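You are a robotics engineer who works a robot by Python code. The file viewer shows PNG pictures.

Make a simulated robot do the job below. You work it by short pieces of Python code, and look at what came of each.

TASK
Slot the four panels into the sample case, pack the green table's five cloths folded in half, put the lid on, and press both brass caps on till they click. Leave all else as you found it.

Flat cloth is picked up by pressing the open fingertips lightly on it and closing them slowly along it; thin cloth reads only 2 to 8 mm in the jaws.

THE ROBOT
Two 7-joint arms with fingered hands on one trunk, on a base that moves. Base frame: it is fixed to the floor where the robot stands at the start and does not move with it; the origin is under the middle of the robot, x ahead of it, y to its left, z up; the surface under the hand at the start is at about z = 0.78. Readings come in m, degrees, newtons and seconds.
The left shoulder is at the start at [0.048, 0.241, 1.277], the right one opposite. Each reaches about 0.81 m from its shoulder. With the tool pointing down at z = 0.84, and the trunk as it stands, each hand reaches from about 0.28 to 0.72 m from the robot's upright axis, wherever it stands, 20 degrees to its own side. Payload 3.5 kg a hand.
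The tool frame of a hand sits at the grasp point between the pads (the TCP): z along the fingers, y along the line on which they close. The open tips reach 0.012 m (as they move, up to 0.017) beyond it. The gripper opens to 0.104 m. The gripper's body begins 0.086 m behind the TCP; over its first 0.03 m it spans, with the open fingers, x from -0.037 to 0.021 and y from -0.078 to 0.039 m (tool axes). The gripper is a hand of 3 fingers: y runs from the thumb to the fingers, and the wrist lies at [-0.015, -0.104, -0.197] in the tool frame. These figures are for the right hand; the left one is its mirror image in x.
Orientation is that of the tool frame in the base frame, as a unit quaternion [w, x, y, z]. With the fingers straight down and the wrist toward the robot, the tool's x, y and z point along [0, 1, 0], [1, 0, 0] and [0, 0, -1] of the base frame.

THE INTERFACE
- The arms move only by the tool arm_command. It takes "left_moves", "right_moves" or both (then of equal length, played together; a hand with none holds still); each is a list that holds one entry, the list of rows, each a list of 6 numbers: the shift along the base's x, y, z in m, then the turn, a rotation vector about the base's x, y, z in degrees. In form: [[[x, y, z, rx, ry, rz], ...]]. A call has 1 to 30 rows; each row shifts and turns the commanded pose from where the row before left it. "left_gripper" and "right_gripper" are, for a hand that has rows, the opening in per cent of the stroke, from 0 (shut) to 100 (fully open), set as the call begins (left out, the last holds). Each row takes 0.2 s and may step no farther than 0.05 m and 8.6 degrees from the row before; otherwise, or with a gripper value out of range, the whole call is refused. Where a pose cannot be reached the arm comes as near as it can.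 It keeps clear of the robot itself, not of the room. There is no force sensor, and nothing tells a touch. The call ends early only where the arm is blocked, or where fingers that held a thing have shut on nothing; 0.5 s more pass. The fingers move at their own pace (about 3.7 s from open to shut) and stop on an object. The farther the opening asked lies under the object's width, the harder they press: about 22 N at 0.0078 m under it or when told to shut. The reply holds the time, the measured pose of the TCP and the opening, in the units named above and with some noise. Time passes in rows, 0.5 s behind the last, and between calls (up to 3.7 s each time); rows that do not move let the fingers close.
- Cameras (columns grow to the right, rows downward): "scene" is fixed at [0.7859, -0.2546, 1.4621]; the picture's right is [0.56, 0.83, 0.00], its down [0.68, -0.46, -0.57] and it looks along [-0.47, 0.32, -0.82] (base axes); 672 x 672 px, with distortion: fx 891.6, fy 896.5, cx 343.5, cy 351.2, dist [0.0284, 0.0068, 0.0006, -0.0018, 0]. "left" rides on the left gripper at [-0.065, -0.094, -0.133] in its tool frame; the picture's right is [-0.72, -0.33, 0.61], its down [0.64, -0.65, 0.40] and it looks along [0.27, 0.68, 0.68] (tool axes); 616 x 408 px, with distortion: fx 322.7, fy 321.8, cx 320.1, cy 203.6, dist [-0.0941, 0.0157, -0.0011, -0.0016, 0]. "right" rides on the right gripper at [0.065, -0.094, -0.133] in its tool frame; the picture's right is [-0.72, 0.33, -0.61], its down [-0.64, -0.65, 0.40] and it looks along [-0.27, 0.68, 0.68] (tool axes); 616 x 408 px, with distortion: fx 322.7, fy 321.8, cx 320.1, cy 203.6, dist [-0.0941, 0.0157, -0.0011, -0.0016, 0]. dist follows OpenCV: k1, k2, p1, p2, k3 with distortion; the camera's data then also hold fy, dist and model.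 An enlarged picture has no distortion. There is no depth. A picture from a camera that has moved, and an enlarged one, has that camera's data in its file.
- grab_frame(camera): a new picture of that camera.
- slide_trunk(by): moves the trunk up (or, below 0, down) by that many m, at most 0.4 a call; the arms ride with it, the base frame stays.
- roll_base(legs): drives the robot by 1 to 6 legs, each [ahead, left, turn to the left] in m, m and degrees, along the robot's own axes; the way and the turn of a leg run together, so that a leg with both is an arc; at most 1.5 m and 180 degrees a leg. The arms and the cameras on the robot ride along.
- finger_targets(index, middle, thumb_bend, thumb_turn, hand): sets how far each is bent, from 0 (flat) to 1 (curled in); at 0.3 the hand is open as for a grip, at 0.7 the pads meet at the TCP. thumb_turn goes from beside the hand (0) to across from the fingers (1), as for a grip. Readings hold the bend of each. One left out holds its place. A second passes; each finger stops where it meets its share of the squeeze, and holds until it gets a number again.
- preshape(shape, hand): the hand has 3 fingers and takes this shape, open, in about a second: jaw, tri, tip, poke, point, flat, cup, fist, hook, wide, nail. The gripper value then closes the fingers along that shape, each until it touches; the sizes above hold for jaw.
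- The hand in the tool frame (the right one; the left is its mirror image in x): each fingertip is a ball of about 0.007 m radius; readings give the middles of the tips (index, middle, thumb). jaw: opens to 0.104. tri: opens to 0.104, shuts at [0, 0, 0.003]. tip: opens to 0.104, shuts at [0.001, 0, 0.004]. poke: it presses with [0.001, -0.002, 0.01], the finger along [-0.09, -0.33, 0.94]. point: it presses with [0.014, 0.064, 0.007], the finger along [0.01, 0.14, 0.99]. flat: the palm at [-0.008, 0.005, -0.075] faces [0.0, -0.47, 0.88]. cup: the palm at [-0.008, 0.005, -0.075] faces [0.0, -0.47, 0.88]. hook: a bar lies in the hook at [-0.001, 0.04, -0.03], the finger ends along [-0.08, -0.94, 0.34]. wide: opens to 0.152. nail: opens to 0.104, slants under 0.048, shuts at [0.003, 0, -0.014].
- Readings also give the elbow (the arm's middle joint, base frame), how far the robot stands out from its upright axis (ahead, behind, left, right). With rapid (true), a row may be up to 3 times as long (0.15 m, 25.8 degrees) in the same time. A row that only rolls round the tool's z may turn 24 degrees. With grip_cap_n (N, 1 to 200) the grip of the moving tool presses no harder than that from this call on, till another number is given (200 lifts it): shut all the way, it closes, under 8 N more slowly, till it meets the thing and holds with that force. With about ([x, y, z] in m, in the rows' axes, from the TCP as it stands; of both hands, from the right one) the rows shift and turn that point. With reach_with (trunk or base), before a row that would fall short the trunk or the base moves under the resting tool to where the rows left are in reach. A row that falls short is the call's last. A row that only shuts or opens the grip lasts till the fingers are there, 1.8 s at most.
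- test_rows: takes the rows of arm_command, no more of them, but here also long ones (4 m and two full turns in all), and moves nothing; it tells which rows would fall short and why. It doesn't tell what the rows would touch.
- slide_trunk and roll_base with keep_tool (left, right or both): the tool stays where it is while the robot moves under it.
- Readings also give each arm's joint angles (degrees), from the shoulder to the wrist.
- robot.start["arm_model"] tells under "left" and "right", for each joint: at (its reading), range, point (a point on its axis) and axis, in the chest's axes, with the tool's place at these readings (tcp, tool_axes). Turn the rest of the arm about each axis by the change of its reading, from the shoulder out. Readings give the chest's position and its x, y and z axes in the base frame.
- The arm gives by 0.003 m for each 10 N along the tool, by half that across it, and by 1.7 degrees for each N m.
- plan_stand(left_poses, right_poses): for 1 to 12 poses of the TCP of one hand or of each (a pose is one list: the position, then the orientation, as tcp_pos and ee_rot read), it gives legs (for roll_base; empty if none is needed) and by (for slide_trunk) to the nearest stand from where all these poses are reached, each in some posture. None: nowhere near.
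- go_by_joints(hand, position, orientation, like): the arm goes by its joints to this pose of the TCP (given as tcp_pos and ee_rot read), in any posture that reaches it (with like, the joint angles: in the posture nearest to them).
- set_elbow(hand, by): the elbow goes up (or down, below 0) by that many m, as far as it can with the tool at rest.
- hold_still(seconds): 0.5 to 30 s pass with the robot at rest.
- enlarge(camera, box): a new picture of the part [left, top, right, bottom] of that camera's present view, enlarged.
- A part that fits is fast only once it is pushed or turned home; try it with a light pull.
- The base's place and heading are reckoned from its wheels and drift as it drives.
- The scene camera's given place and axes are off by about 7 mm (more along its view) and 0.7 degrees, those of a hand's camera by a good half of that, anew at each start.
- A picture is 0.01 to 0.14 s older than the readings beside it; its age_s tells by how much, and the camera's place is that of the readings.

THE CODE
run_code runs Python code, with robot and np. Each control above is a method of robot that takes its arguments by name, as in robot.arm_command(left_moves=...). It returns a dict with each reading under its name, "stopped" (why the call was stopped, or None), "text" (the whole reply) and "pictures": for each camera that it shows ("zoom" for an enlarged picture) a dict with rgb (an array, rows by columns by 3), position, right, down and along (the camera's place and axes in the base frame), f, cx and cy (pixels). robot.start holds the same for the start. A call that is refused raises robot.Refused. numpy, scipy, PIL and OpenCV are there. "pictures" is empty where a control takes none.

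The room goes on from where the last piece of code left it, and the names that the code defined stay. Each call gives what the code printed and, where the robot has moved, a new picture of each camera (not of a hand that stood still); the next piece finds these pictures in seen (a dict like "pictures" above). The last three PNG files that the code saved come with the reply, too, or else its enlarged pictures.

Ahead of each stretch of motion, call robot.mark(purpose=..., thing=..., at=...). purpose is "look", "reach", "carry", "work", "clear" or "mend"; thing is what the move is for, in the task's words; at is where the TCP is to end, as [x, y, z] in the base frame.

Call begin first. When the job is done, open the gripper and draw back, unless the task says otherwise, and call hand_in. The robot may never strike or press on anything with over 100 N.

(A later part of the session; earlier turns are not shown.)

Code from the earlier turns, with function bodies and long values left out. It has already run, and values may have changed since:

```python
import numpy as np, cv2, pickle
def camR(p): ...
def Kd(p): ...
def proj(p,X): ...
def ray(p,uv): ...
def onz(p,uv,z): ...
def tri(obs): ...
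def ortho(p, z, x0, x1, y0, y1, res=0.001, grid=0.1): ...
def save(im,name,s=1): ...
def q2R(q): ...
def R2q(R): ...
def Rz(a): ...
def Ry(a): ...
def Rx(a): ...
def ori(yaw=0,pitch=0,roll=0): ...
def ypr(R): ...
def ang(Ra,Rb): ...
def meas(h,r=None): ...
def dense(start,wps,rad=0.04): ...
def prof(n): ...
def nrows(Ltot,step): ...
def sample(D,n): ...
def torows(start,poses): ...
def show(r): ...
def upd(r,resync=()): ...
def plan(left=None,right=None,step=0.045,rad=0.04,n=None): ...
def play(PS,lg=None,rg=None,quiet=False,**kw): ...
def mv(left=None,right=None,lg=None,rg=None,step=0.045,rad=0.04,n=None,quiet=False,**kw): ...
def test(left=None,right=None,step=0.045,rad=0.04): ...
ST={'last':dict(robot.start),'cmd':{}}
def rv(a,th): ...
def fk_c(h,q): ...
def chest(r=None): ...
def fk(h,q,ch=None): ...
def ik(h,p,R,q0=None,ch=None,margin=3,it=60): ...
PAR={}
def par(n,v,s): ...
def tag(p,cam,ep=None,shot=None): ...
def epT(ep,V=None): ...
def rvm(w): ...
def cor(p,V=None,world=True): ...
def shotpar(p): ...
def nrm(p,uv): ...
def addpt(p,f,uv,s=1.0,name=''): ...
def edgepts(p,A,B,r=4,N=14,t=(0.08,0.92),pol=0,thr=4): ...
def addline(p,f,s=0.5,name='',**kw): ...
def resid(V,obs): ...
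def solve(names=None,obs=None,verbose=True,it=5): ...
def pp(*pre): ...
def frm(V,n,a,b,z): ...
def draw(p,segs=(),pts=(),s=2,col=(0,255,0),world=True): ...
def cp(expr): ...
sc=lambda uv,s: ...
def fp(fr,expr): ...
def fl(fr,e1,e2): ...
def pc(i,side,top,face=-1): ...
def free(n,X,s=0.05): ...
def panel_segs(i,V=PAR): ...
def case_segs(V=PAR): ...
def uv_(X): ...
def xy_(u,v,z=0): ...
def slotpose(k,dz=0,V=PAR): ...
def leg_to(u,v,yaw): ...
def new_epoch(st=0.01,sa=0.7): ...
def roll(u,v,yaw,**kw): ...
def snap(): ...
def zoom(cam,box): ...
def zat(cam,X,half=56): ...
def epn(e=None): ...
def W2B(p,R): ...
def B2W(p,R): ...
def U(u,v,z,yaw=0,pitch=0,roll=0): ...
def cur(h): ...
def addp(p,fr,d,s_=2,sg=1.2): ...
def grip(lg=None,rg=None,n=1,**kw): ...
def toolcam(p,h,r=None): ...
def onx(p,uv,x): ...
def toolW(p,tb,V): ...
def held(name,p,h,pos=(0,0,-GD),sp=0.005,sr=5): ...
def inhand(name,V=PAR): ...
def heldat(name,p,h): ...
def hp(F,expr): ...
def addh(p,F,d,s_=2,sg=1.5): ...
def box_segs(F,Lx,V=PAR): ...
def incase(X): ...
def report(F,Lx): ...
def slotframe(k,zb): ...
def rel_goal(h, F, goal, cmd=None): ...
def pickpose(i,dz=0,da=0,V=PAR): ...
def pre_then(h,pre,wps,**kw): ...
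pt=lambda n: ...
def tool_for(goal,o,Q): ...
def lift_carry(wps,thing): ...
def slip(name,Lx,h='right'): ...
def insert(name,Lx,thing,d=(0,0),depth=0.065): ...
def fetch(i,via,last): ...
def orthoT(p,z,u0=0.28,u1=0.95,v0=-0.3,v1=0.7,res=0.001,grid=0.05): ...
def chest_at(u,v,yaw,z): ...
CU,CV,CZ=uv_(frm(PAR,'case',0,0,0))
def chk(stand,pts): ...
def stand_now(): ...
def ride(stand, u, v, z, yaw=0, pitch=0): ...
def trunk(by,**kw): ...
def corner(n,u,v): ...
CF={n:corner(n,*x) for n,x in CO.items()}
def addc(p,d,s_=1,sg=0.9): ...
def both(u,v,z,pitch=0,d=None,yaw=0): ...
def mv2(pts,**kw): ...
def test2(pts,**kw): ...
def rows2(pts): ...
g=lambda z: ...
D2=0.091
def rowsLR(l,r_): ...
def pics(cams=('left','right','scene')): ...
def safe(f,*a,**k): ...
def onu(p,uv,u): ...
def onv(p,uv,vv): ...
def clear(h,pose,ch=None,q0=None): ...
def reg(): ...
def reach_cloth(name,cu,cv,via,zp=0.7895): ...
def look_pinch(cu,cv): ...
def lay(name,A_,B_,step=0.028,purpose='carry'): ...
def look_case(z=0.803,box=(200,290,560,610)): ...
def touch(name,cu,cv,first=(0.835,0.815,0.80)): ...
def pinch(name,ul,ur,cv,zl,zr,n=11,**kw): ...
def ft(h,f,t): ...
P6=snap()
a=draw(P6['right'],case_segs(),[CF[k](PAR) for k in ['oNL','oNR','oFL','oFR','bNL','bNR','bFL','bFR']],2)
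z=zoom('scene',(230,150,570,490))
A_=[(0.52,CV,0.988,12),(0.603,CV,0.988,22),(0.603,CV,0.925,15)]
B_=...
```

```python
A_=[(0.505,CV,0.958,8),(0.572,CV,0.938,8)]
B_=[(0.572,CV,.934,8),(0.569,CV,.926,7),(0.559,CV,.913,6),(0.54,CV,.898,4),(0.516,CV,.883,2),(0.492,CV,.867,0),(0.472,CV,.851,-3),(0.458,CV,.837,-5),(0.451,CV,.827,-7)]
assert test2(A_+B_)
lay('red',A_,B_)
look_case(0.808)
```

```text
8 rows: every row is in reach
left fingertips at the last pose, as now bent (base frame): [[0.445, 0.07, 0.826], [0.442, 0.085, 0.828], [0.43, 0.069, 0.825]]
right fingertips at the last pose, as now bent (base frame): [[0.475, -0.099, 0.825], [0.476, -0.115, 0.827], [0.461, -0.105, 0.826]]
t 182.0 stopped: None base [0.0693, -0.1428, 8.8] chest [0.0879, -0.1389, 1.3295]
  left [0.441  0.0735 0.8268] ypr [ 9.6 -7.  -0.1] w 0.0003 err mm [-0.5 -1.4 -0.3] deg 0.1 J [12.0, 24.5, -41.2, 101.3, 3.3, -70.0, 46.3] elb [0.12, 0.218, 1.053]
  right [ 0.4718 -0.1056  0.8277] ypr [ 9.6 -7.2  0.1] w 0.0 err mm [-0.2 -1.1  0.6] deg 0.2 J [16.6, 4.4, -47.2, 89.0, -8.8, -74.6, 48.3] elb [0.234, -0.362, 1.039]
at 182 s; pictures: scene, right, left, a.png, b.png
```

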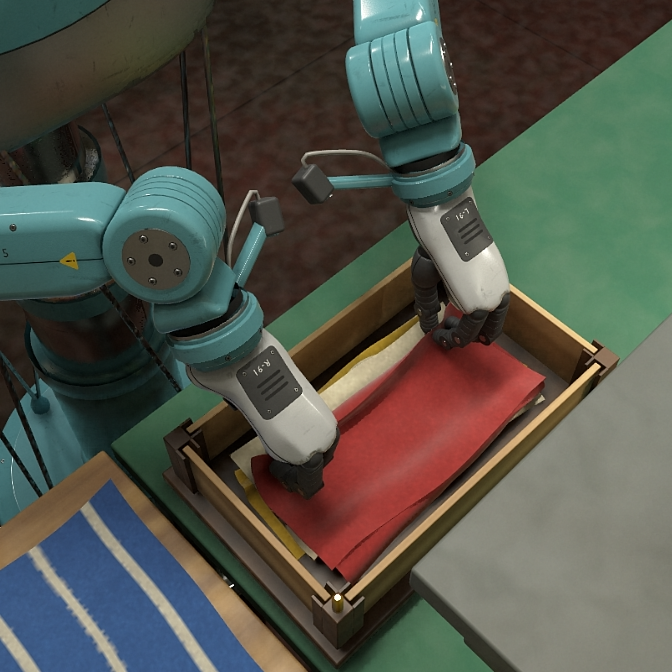

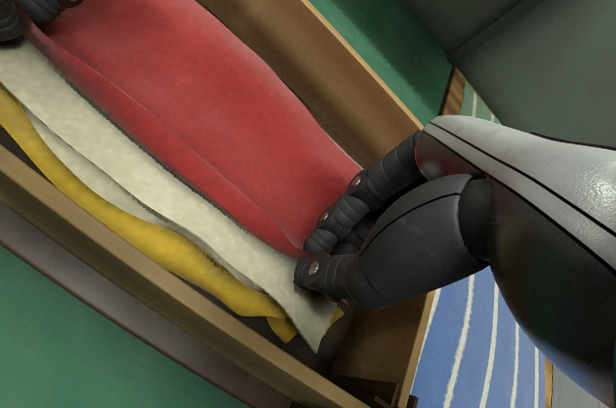

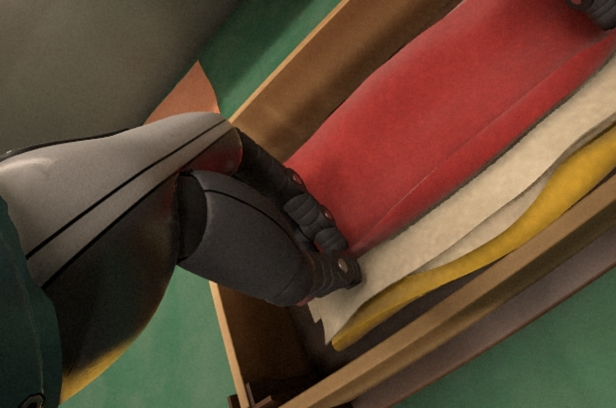

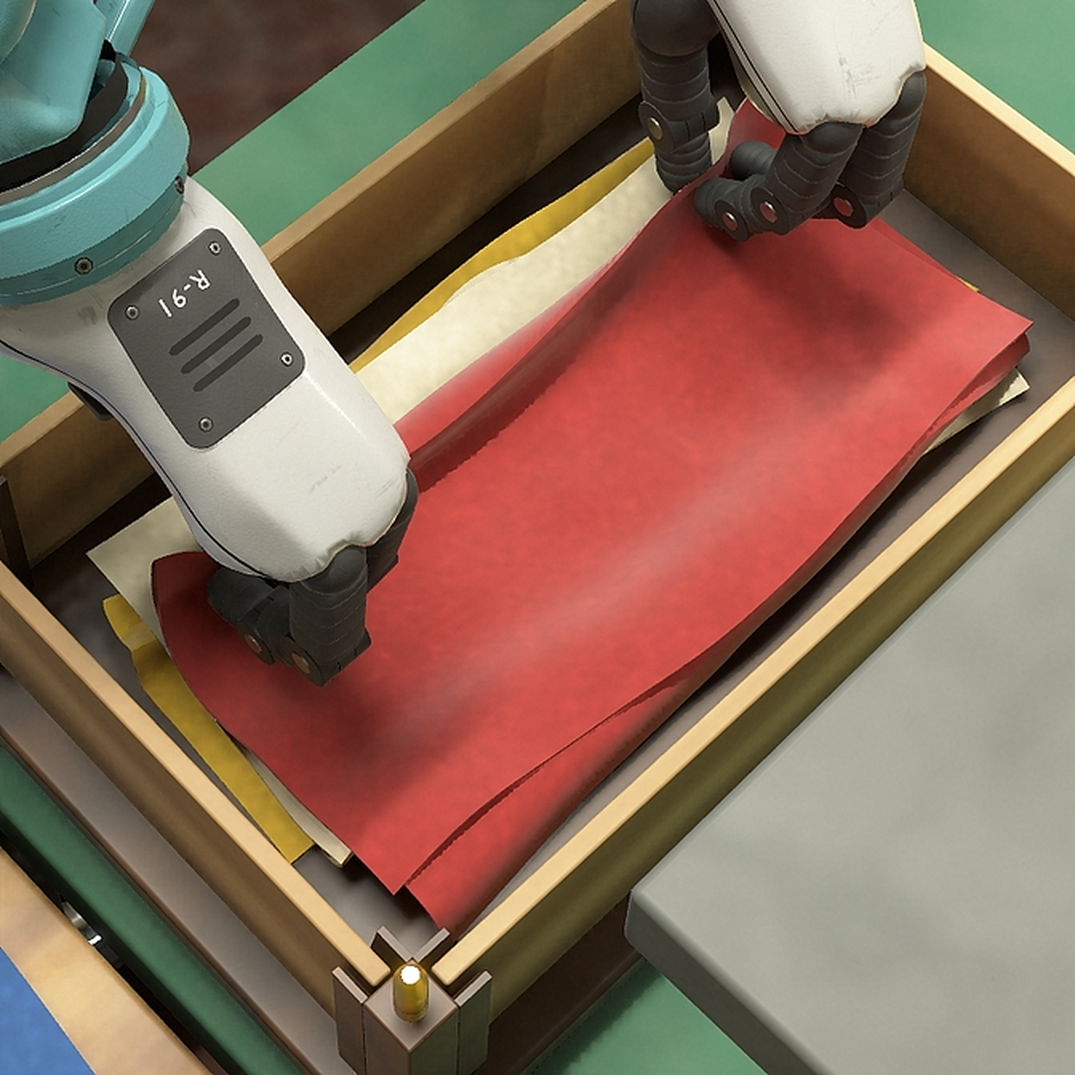

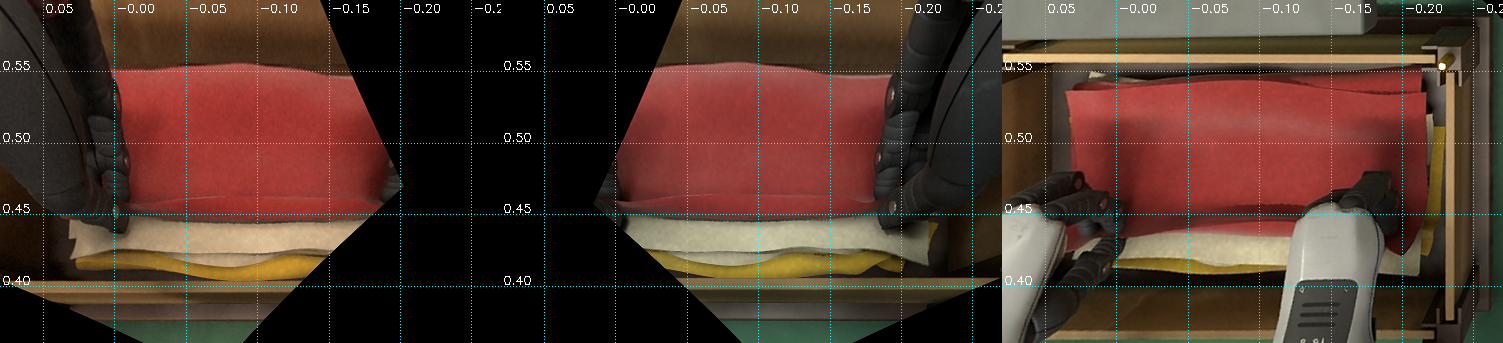

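```python
R1=[(0.451,CV,0.827,-7),(0.451,CV,0.828,-7),(0.451,CV,0.831,-7),(0.452,CV,0.838,-6),(0.453,CV,0.850,-4),(0.455,CV,0.868,-1),(0.458,CV,0.89,2),(0.463,CV-0.005,0.915,5),(0.469,CV-0.015,0.94,8),(0.475,CV-0.03,0.96,10),(0.48,CV-0.04,0.975,12)]
print(test2(R1))
robot.mark(purpose='clear',thing='the red cloth',at=list(map(float,both(*R1[-1])[1][0])))
safe(play,rows2(R1),22,22) if False else None
print(type(rows2(R1)), rows2(R1).keys())
```

```text
5 rows: every row is in reach
left fingertips at the last pose, as now bent (base frame): [[0.481, 0.035, 0.975], [0.477, 0.05, 0.977], [0.467, 0.035, 0.969]]
right fingertips at the last pose, as now bent (base frame): [[0.511, -0.133, 0.974], [0.511, -0.149, 0.976], [0.497, -0.139, 0.97]]
True
<class 'dict'> dict_keys(['left', 'right'])
at 182 s; pictures: scene
```

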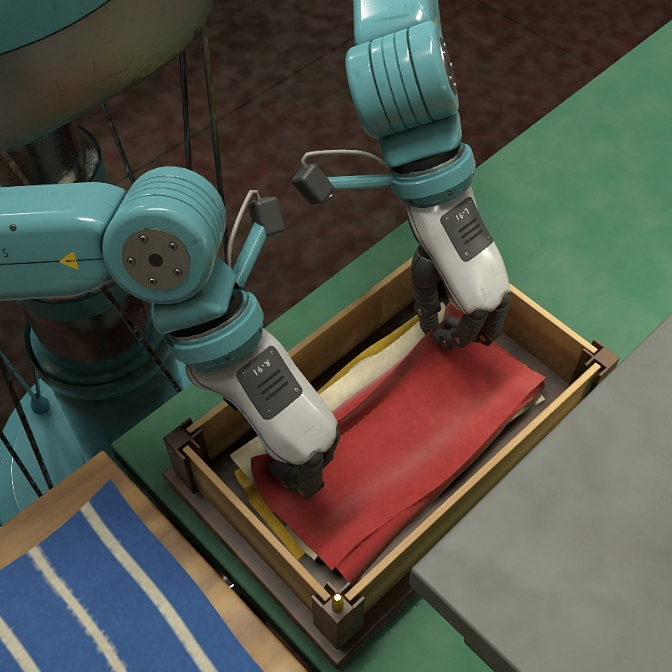

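```python
safe(play,rows2(R1),60,60)
look_case(0.812)
```

```text
t 185.7 stopped: None base [0.0693, -0.1428, 8.8] chest [0.0881, -0.1388, 1.3285]
  left [0.477  0.0389 0.9752] ypr [ 9.4 11.9  0.2] w 0.0614 err mm [ 0.2 -1.4  0.1] deg 0.2 J [15.7, 21.9, -43.2, 123.2, -11.2, -83.6, 48.2] elb [0.14, 0.208, 1.052]
  right [ 0.5071 -0.1405  0.9753] ypr [ 9.7 11.8 -0.1] w 0.0611 err mm [-0.2 -1.4  0.2] deg 0.2 J [18.5, 14.2, -47.6, 118.2, -15.0, -85.3, 47.8] elb [0.25, -0.411, 1.046]
at 186 s; pictures: scene, right, left, a.png, b.png
```

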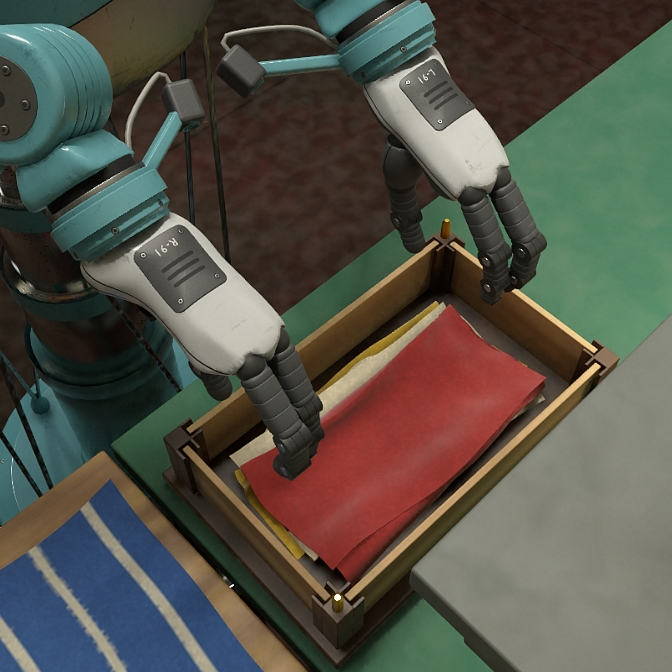

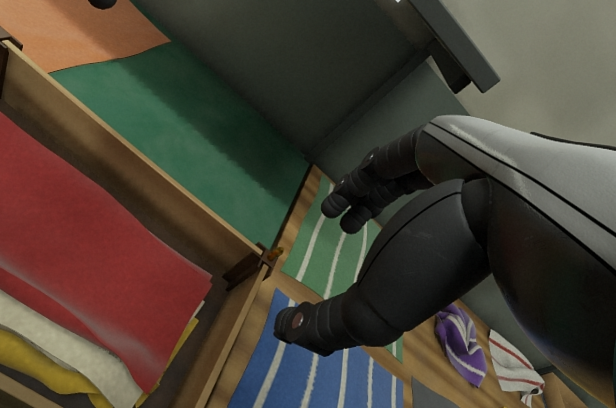

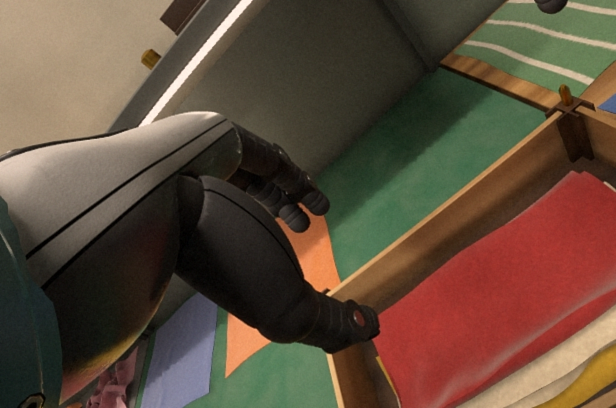

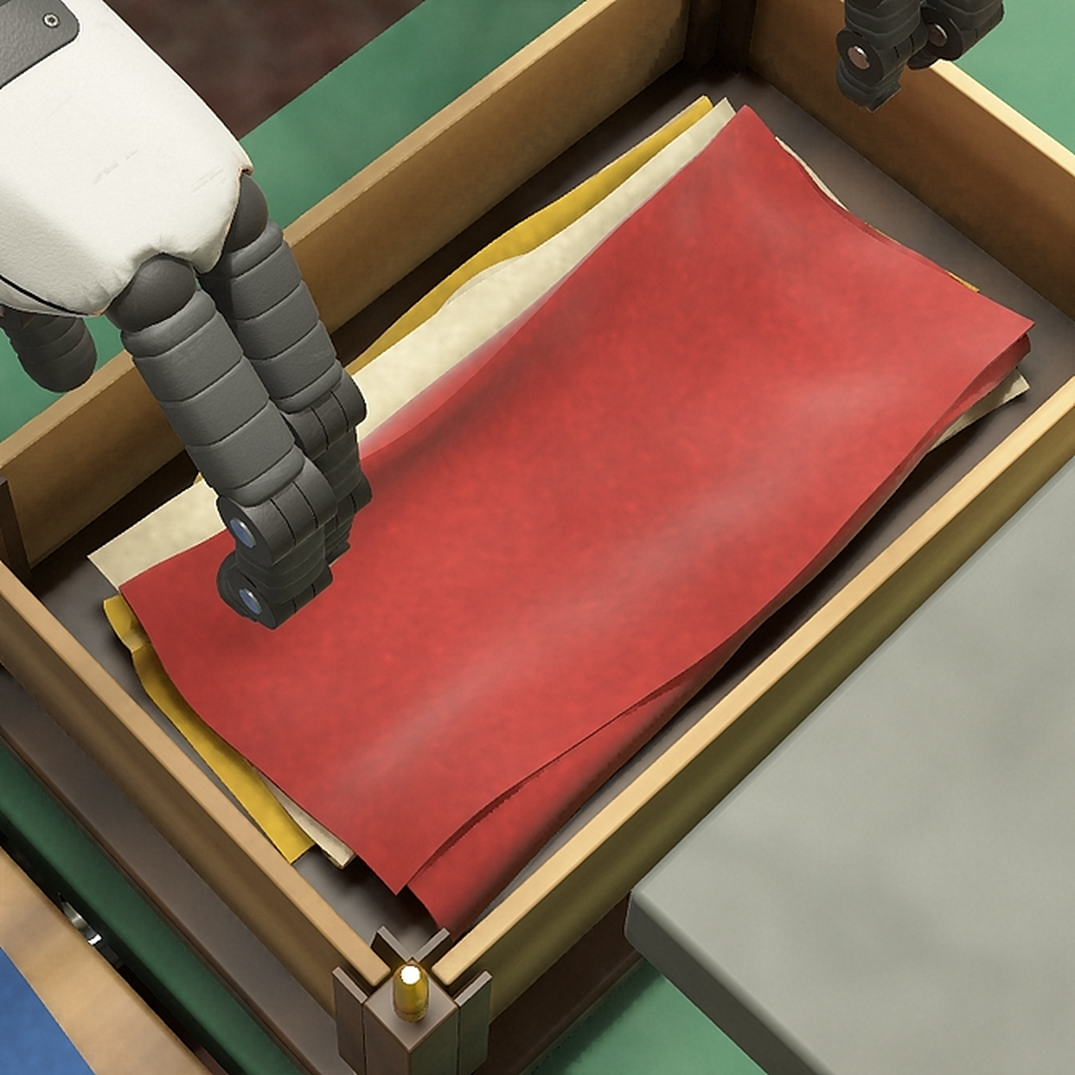

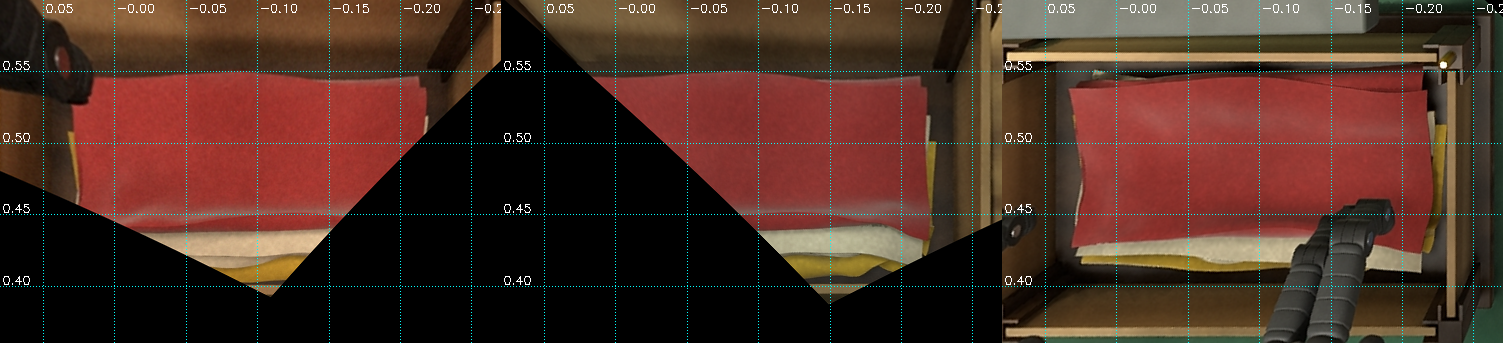

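```python
o={k:uv_(CF[k](PAR)) for k in ['oNL','oNR','oFL','oFR']}
print(o, np.mean(list(o.values()),0))
robot.mark(purpose='reach',thing='the orange cloth',at=list(map(float,both(0.758,0.182,0.79,0)[1][0])))
roll(0.138,0.17,0)
trunk(-0.068)
print(cur('left'),cur('right'))
```

```text
{'oNL': array([0.6251, 0.3088, 0.7829]), 'oNR': array([0.6252, 0.0585, 0.7829]), 'oFL': array([0.8853, 0.3052, 0.7829]), 'oFR': array([0.8823, 0.0563, 0.7829])} [0.7545 0.1822 0.7829]
leg [0.088 0.326 0.84 ]
t 188.4 stopped: None base [0.1063, 0.1779, 9.3] chest [0.1259, 0.1854, 1.3285]
  left [0.5133 0.3667 0.9755] ypr [10.  11.9  0.3] w 0.0614 err mm [0. 0. 0.] deg 0.0 J [15.7, 21.9, -43.2, 123.3, -11.1, -83.7, 48.2] elb [0.175, 0.533, 1.052]
  right [0.5449 0.1875 0.9752] ypr [10.2 12.1  0.2] w 0.0611 err mm [0. 0. 0.] deg 0.0 J [18.2, 14.4, -47.6, 118.4, -15.2, -84.7, 48.1] elb [0.289, -0.086, 1.046]
[]
base uv [0.135  0.1572 0.    ] -0.5 [0.49, 0.24, 0.4, 0.36]
t 189.8 stopped: None base [0.1063, 0.1782, 9.3] chest [0.1388, 0.1882, 1.2606]
  left [0.5132 0.3669 0.9085] ypr [10.  11.9  0.1] w 0.0614 err mm [0. 0. 0.] deg 0.0 J [4.1, 6.2, -28.6, 125.9, -18.7, -79.0, 27.8] elb [0.137, 0.451, 0.957]
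  right [0.545  0.1879 0.9079] ypr [10.2 12.1  0.2] w 0.0611 err mm [0. 0. 0.] deg 0.0 J [5.2, -1.1, -32.9, 120.8, -24.6, -78.0, 27.2] elb [0.219, -0.021, 0.958]
(array([0.5706, 0.273 , 0.9084]), array([ 0.3848, 11.9071,  0.097 ])) (array([0.572 , 0.0912, 0.9078]), array([ 0.5329, 12.0806,  0.2294]))
at 190 s; pictures: scene, right, left
```

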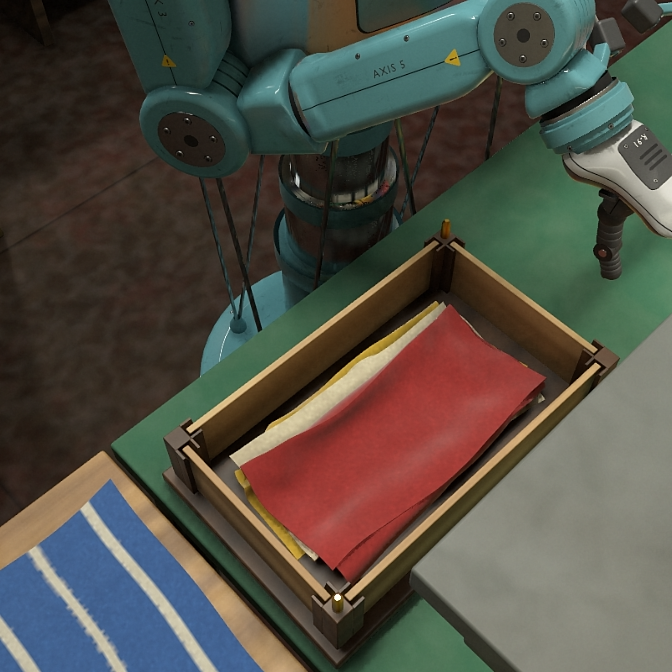

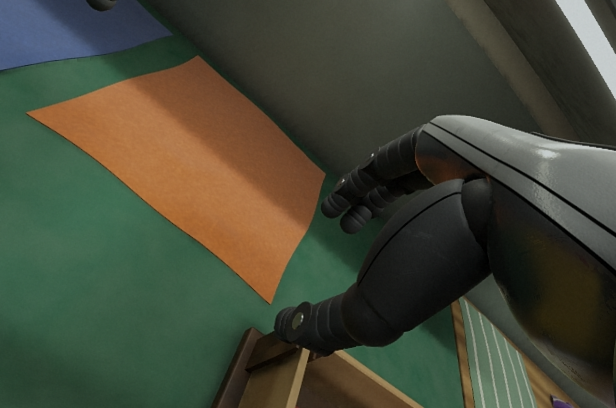

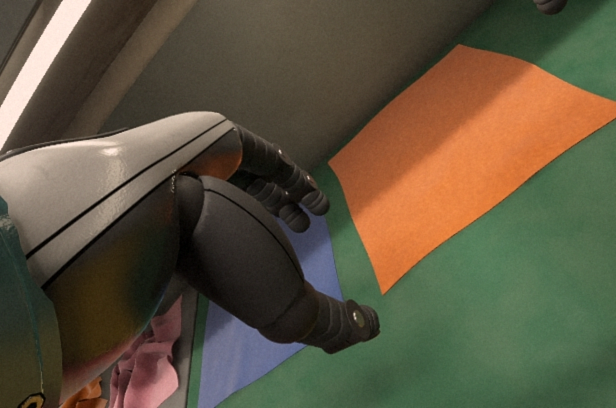

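```python
P7=snap()
addc(P7['right'],{'oNL':(26.5,113),'oFL':(198.5,55.5),'oFR':(326,174),'oNR':(271,304.5),'bFR':(172,35)},1,1.0)
addc(P7['left'],{'oNL':(383,295),'oFL':(328.5,162),'oFR':(459,44)},1,1.0)
reg()
print(cur('left'),cur('right'),stand_now())
a=orthoT(P7['left'],0.783,0.58,0.92,0.0,0.36,0.0006); b=orthoT(P7['right'],0.783,0.58,0.92,0.0,0.36,0.0006)
save(np.hstack([a,b]),'a.png')
```

```text
rms 0.61 n 8
e7_x=0.0020(0.0009), e7_y=0.0056(0.0008), e7_z=-0.0000(0.0003), e7_a=0.1264(0.1518)
(array([0.5705, 0.2795, 0.9085]), array([ 0.3511, 11.9071,  0.097 ])) (array([0.5718, 0.0977, 0.9079]), array([ 0.4992, 12.0806,  0.2294])) (np.float64(0.13768768277648646), np.float64(0.1618322027026708), np.float64(-0.3735878311510348))
at 190 s; pictures: a.png
```

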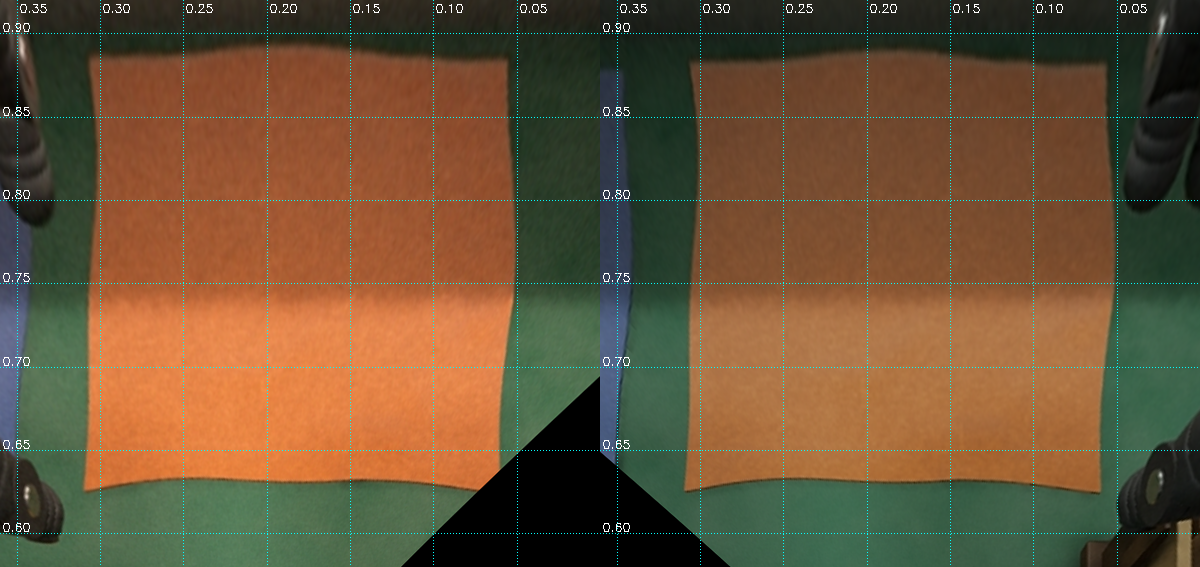

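```python
cu,cv=0.760,0.179
via=[(0.65,0.184,0.895,22),(0.72,0.181,0.845,15),(cu-0.001,cv,0.805,2)]
assert test2(via+[(cu,cv,0.79,0)])
reach_cloth('orange',cu,cv,via,0.7898)
for h in ['left','right']: print(h,cur(h),'ez',(meas(h)[0][2]-ST['cmd'][h][0][2])*1000)
look_pinch(cu,cv)
```

```text
8 rows: every row is in reach
left fingertips at the last pose, as now bent (base frame): [[0.74, 0.39, 0.785], [0.737, 0.407, 0.785], [0.663, 0.383, 0.786]]
right fingertips at the last pose, as now bent (base frame): [[0.769, 0.222, 0.786], [0.772, 0.206, 0.786], [0.694, 0.203, 0.787]]
t 192.2 stopped: None base [0.1063, 0.1782, 9.3] chest [0.1386, 0.1881, 1.261]
  left [0.702  0.3897 0.7912] ypr [9.8 0.3 0.2] w 0.0617 err mm [0.4 0.3 0.4] deg 0.4 J [46.1, 3.1, -40.5, 50.3, 5.6, -51.6, 37.2] elb [0.332, 0.461, 1.046]
  right [0.7324 0.2105 0.7921] ypr [9.7 0.4 0. ] w 0.0617 err mm [0.2 0.5 1.3] deg 0.4 J [49.0, -0.9, -44.5, 44.8, 5.4, -50.2, 40.7] elb [0.414, 0.0151, 1.057]
[[-0.006, 0.0379, 0.0034], [0.0111, 0.0379, 0.0029], [-0.0007, -0.0397, 0.0025]] [[0.0062, 0.0375, 0.0046], [-0.0111, 0.038, 0.0031], [-0.0004, -0.0388, 0.0036]]
left (array([0.76  , 0.27  , 0.7908]), array([ 0., -0.,  0.])) ez 0.3596651301808196
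right (array([0.76  , 0.088 , 0.7908]), array([ 0., -0.,  0.])) ez 1.2596651301808315
at 192 s; pictures: scene, right, left, a.png, b.png
```

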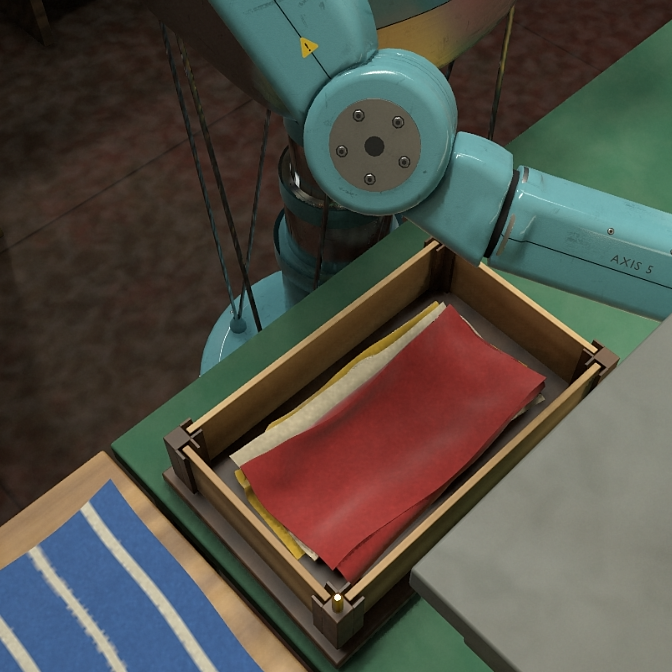

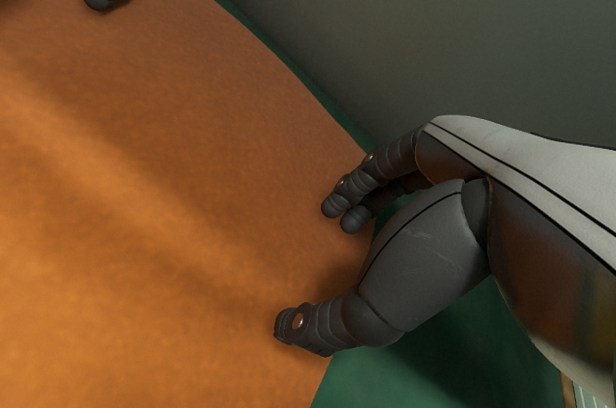

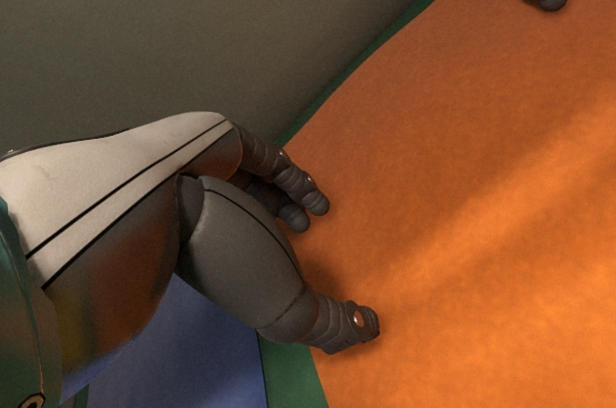

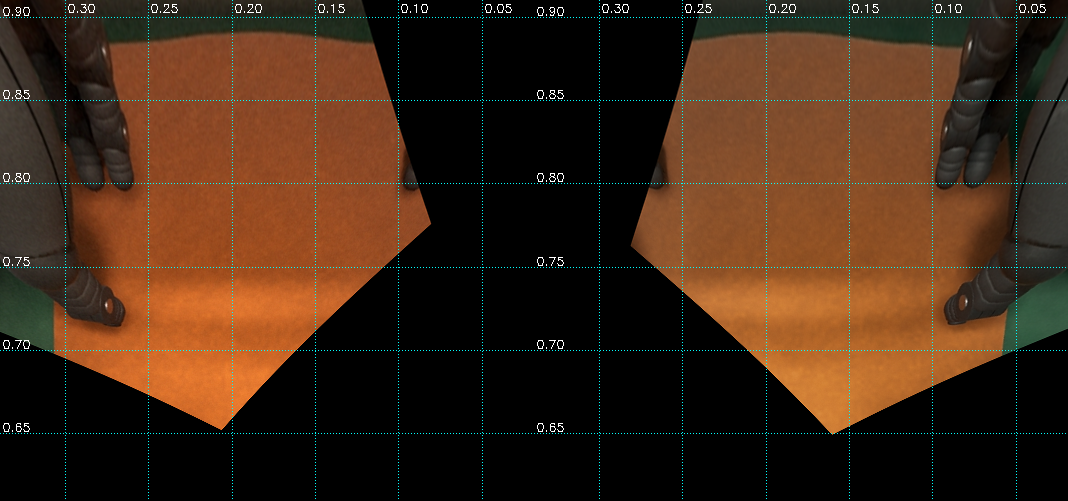

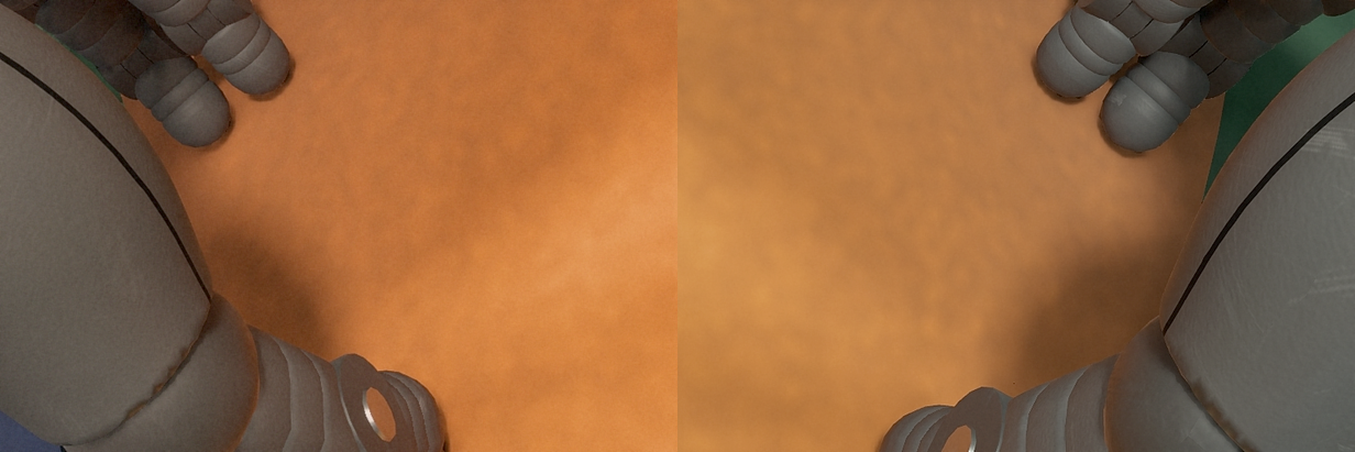

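```python
robot.mark(purpose='work',thing='the orange cloth',at=list(map(float,both(cu,cv,0.79,0)[1][0])))
safe(play,rowsLR([(cu,cv+D2,0.7893,0,0.2)],[(cu,cv-D2,0.7901,0,0.2)]))
ft('left',0.60,0.60); ft('right',0.60,0.60)
look_pinch(cu,cv)
```

```text
t 192.7 stopped: None base [0.1063, 0.1782, 9.3] chest [0.1379, 0.1881, 1.261]
  left [0.7022 0.3897 0.7913] ypr [9.8 0.4 0.2] w 0.0617 err mm [0.6 0.3 2. ] deg 0.3 J [46.1, 3.0, -40.5, 50.0, 5.5, -51.4, 37.2] elb [0.333, 0.461, 1.0461]
  right [0.7323 0.2107 0.7919] ypr [9.7 0.4 0. ] w 0.0614 err mm [0.1 0.7 1.8] deg 0.2 J [49.1, -1.1, -44.5, 44.3, 5.4, -49.9, 40.6] elb [0.415, 0.015, 1.057]
left t 193.9 None w 0.0288 [0.58, 0.6, 0.59, 1.0] [[-0.0068, 0.0215, 0.0048], [0.0112, 0.0203, 0.0039], [-0.0019, -0.0228, 0.0023]] ez 2.6
right t 194.8 None w 0.0329 [0.6, 0.6, 0.58, 1.0] [[0.0054, 0.0197, 0.0042], [-0.0107, 0.0198, 0.0039], [0.0016, -0.0275, 0.0026]] ez 2.8
at 195 s; pictures: scene, right, left, a.png, b.png
```

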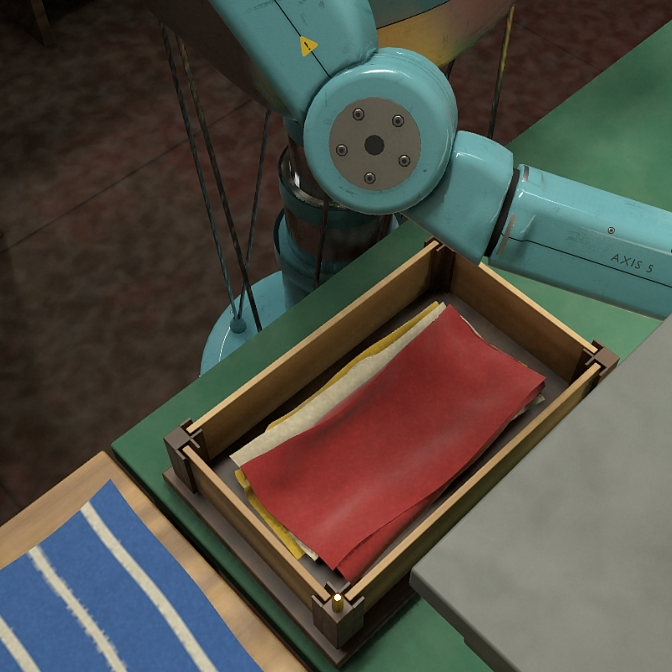

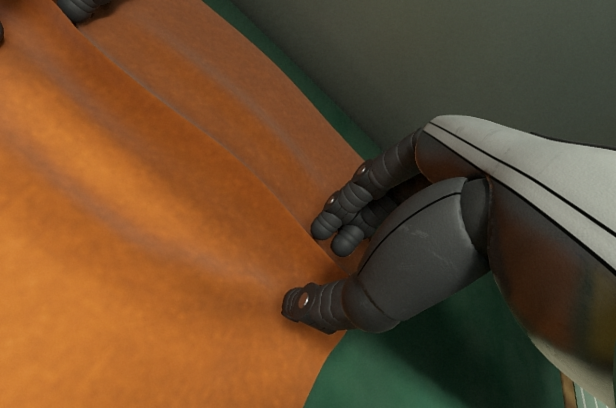

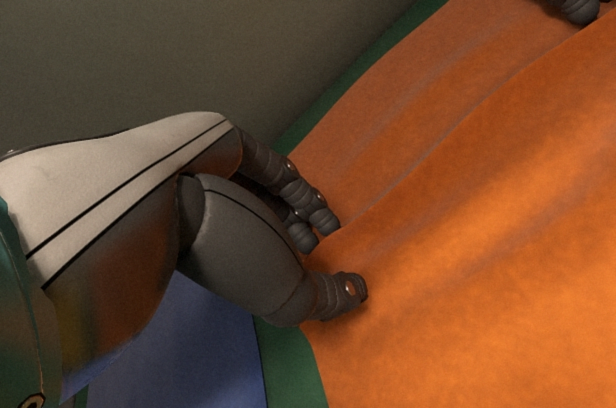

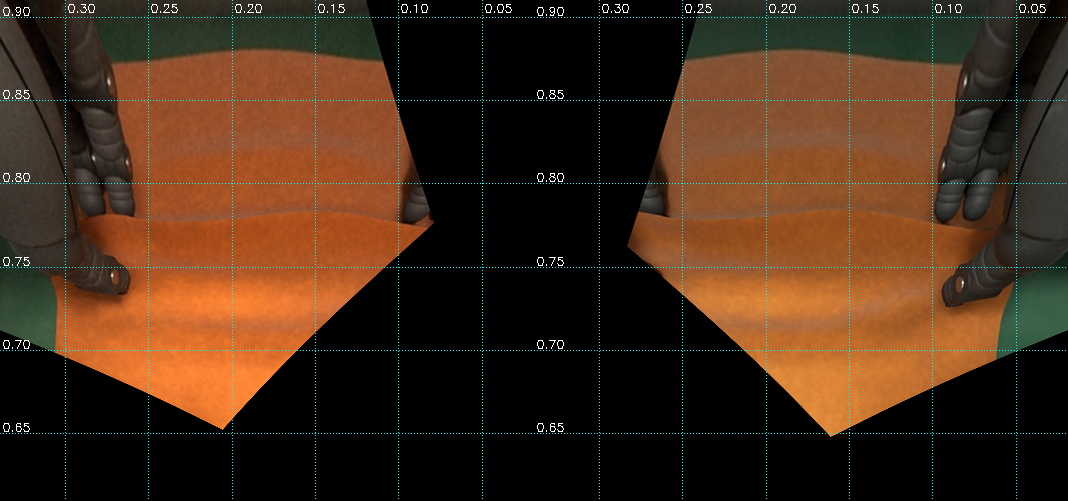

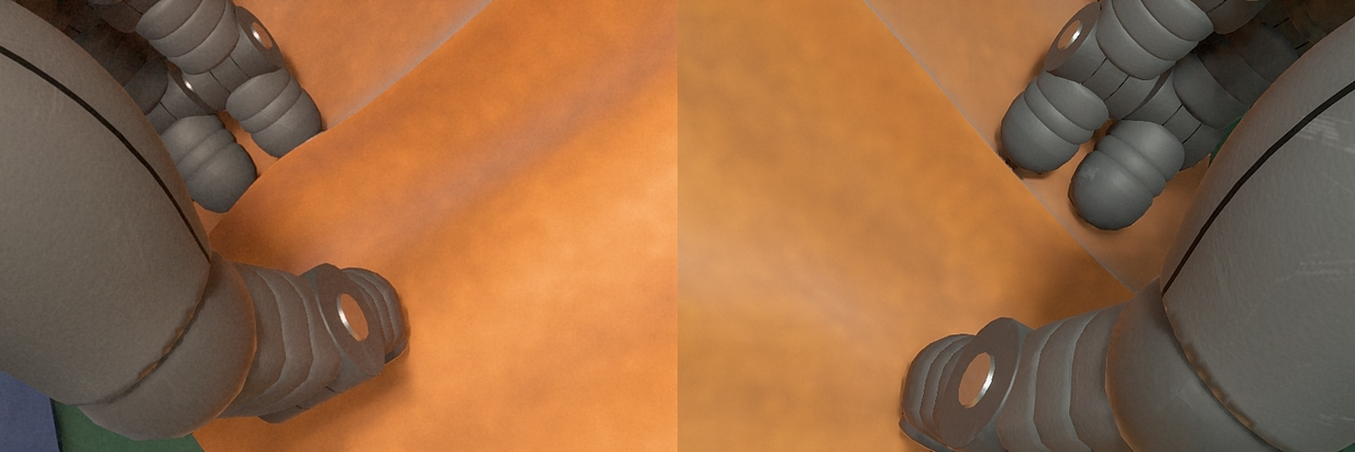

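```python
ft('left',0.73,0.72); ft('right',0.73,0.72)
look_pinch(cu,cv)
```

```text
left t 195.8 None w 0.0 [0.72, 0.73, 0.69, 1.0] [[-0.0064, 0.002, -0.0002], [0.0098, 0.0005, -0.0014], [-0.0031, -0.0095, 0.0033]] ez 2.5
right t 196.9 None w 0.0 [0.73, 0.73, 0.7, 1.0] [[0.0061, 0.0026, 0.0002], [-0.0099, 0.0009, -0.0016], [0.0015, -0.0103, 0.0035]] ez 2.6
at 197 s; pictures: scene, right, left, a.png, b.png
```

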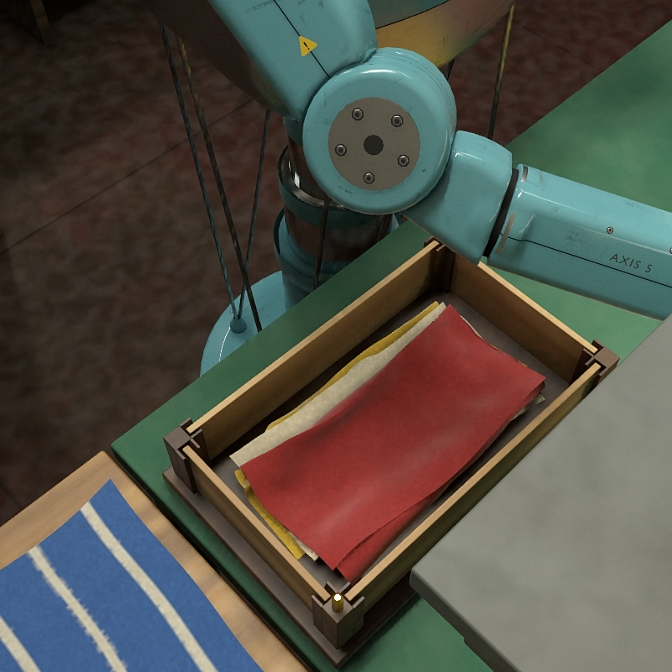

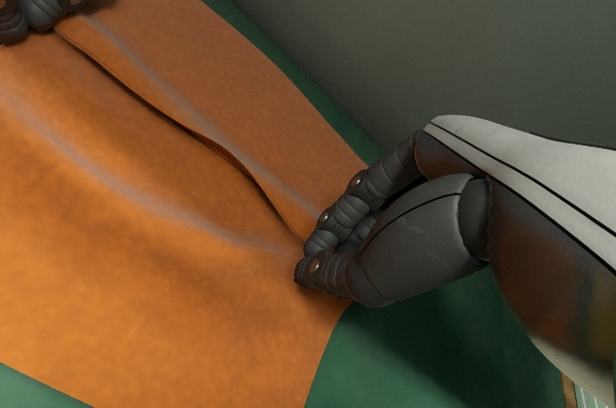

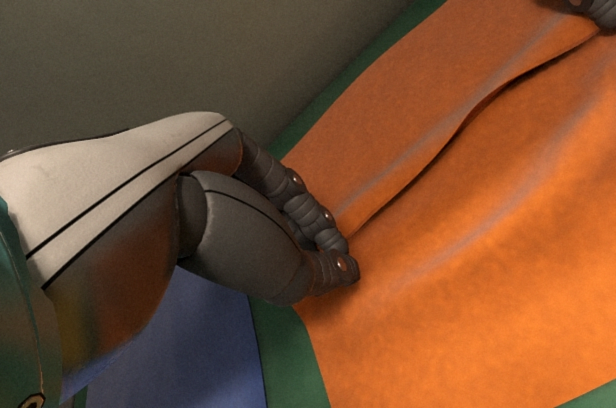

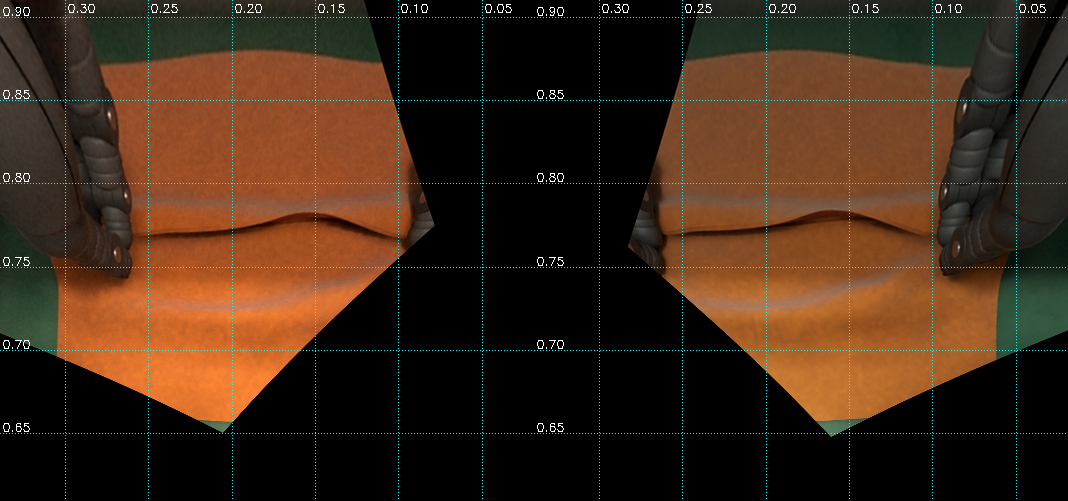

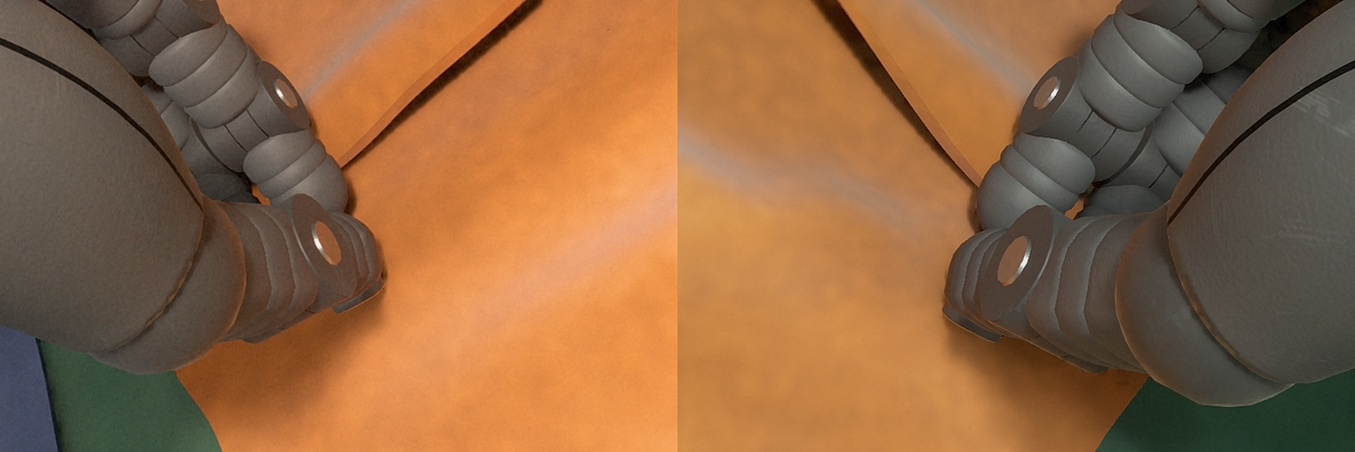

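```python
robot.mark(purpose='mend',thing='the orange cloth',at=list(map(float,both(cu,cv,0.79,0)[1][0])))
safe(grip,60,60)
r=ST['last']; print(r['left_fingertips'],r['right_fingertips'])
look_pinch(cu,cv)
```

```text
t 197.5 stopped: None base [0.1063, 0.1782, 9.3] chest [0.1375, 0.1881, 1.2608]
  left [0.7011 0.3876 0.791 ] ypr [ 9.7  0.2 -0.1] w 0.0384 err mm [-0.5 -1.8  1.7] deg 0.1 J [46.1, 2.9, -40.5, 50.1, 5.9, -51.4, 36.9] elb [0.333, 0.46, 1.046]
  right [0.7312 0.2121 0.7922] ypr [9.7 0.7 0.1] w 0.036 err mm [-1.   2.1  2.1] deg 0.5 J [48.9, -1.0, -44.5, 44.9, 5.3, -50.0, 40.8] elb [0.414, 0.015, 1.056]
[[-0.0064, 0.0201, 0.0024], [0.0108, 0.0239, 0.0032], [0.0011, -0.0279, 0.0022]] [[0.0065, 0.0218, 0.0032], [-0.0111, 0.0239, 0.0036], [-0.0011, -0.029, 0.0014]]
at 199 s; pictures: scene, right, left, a.png, b.png
```

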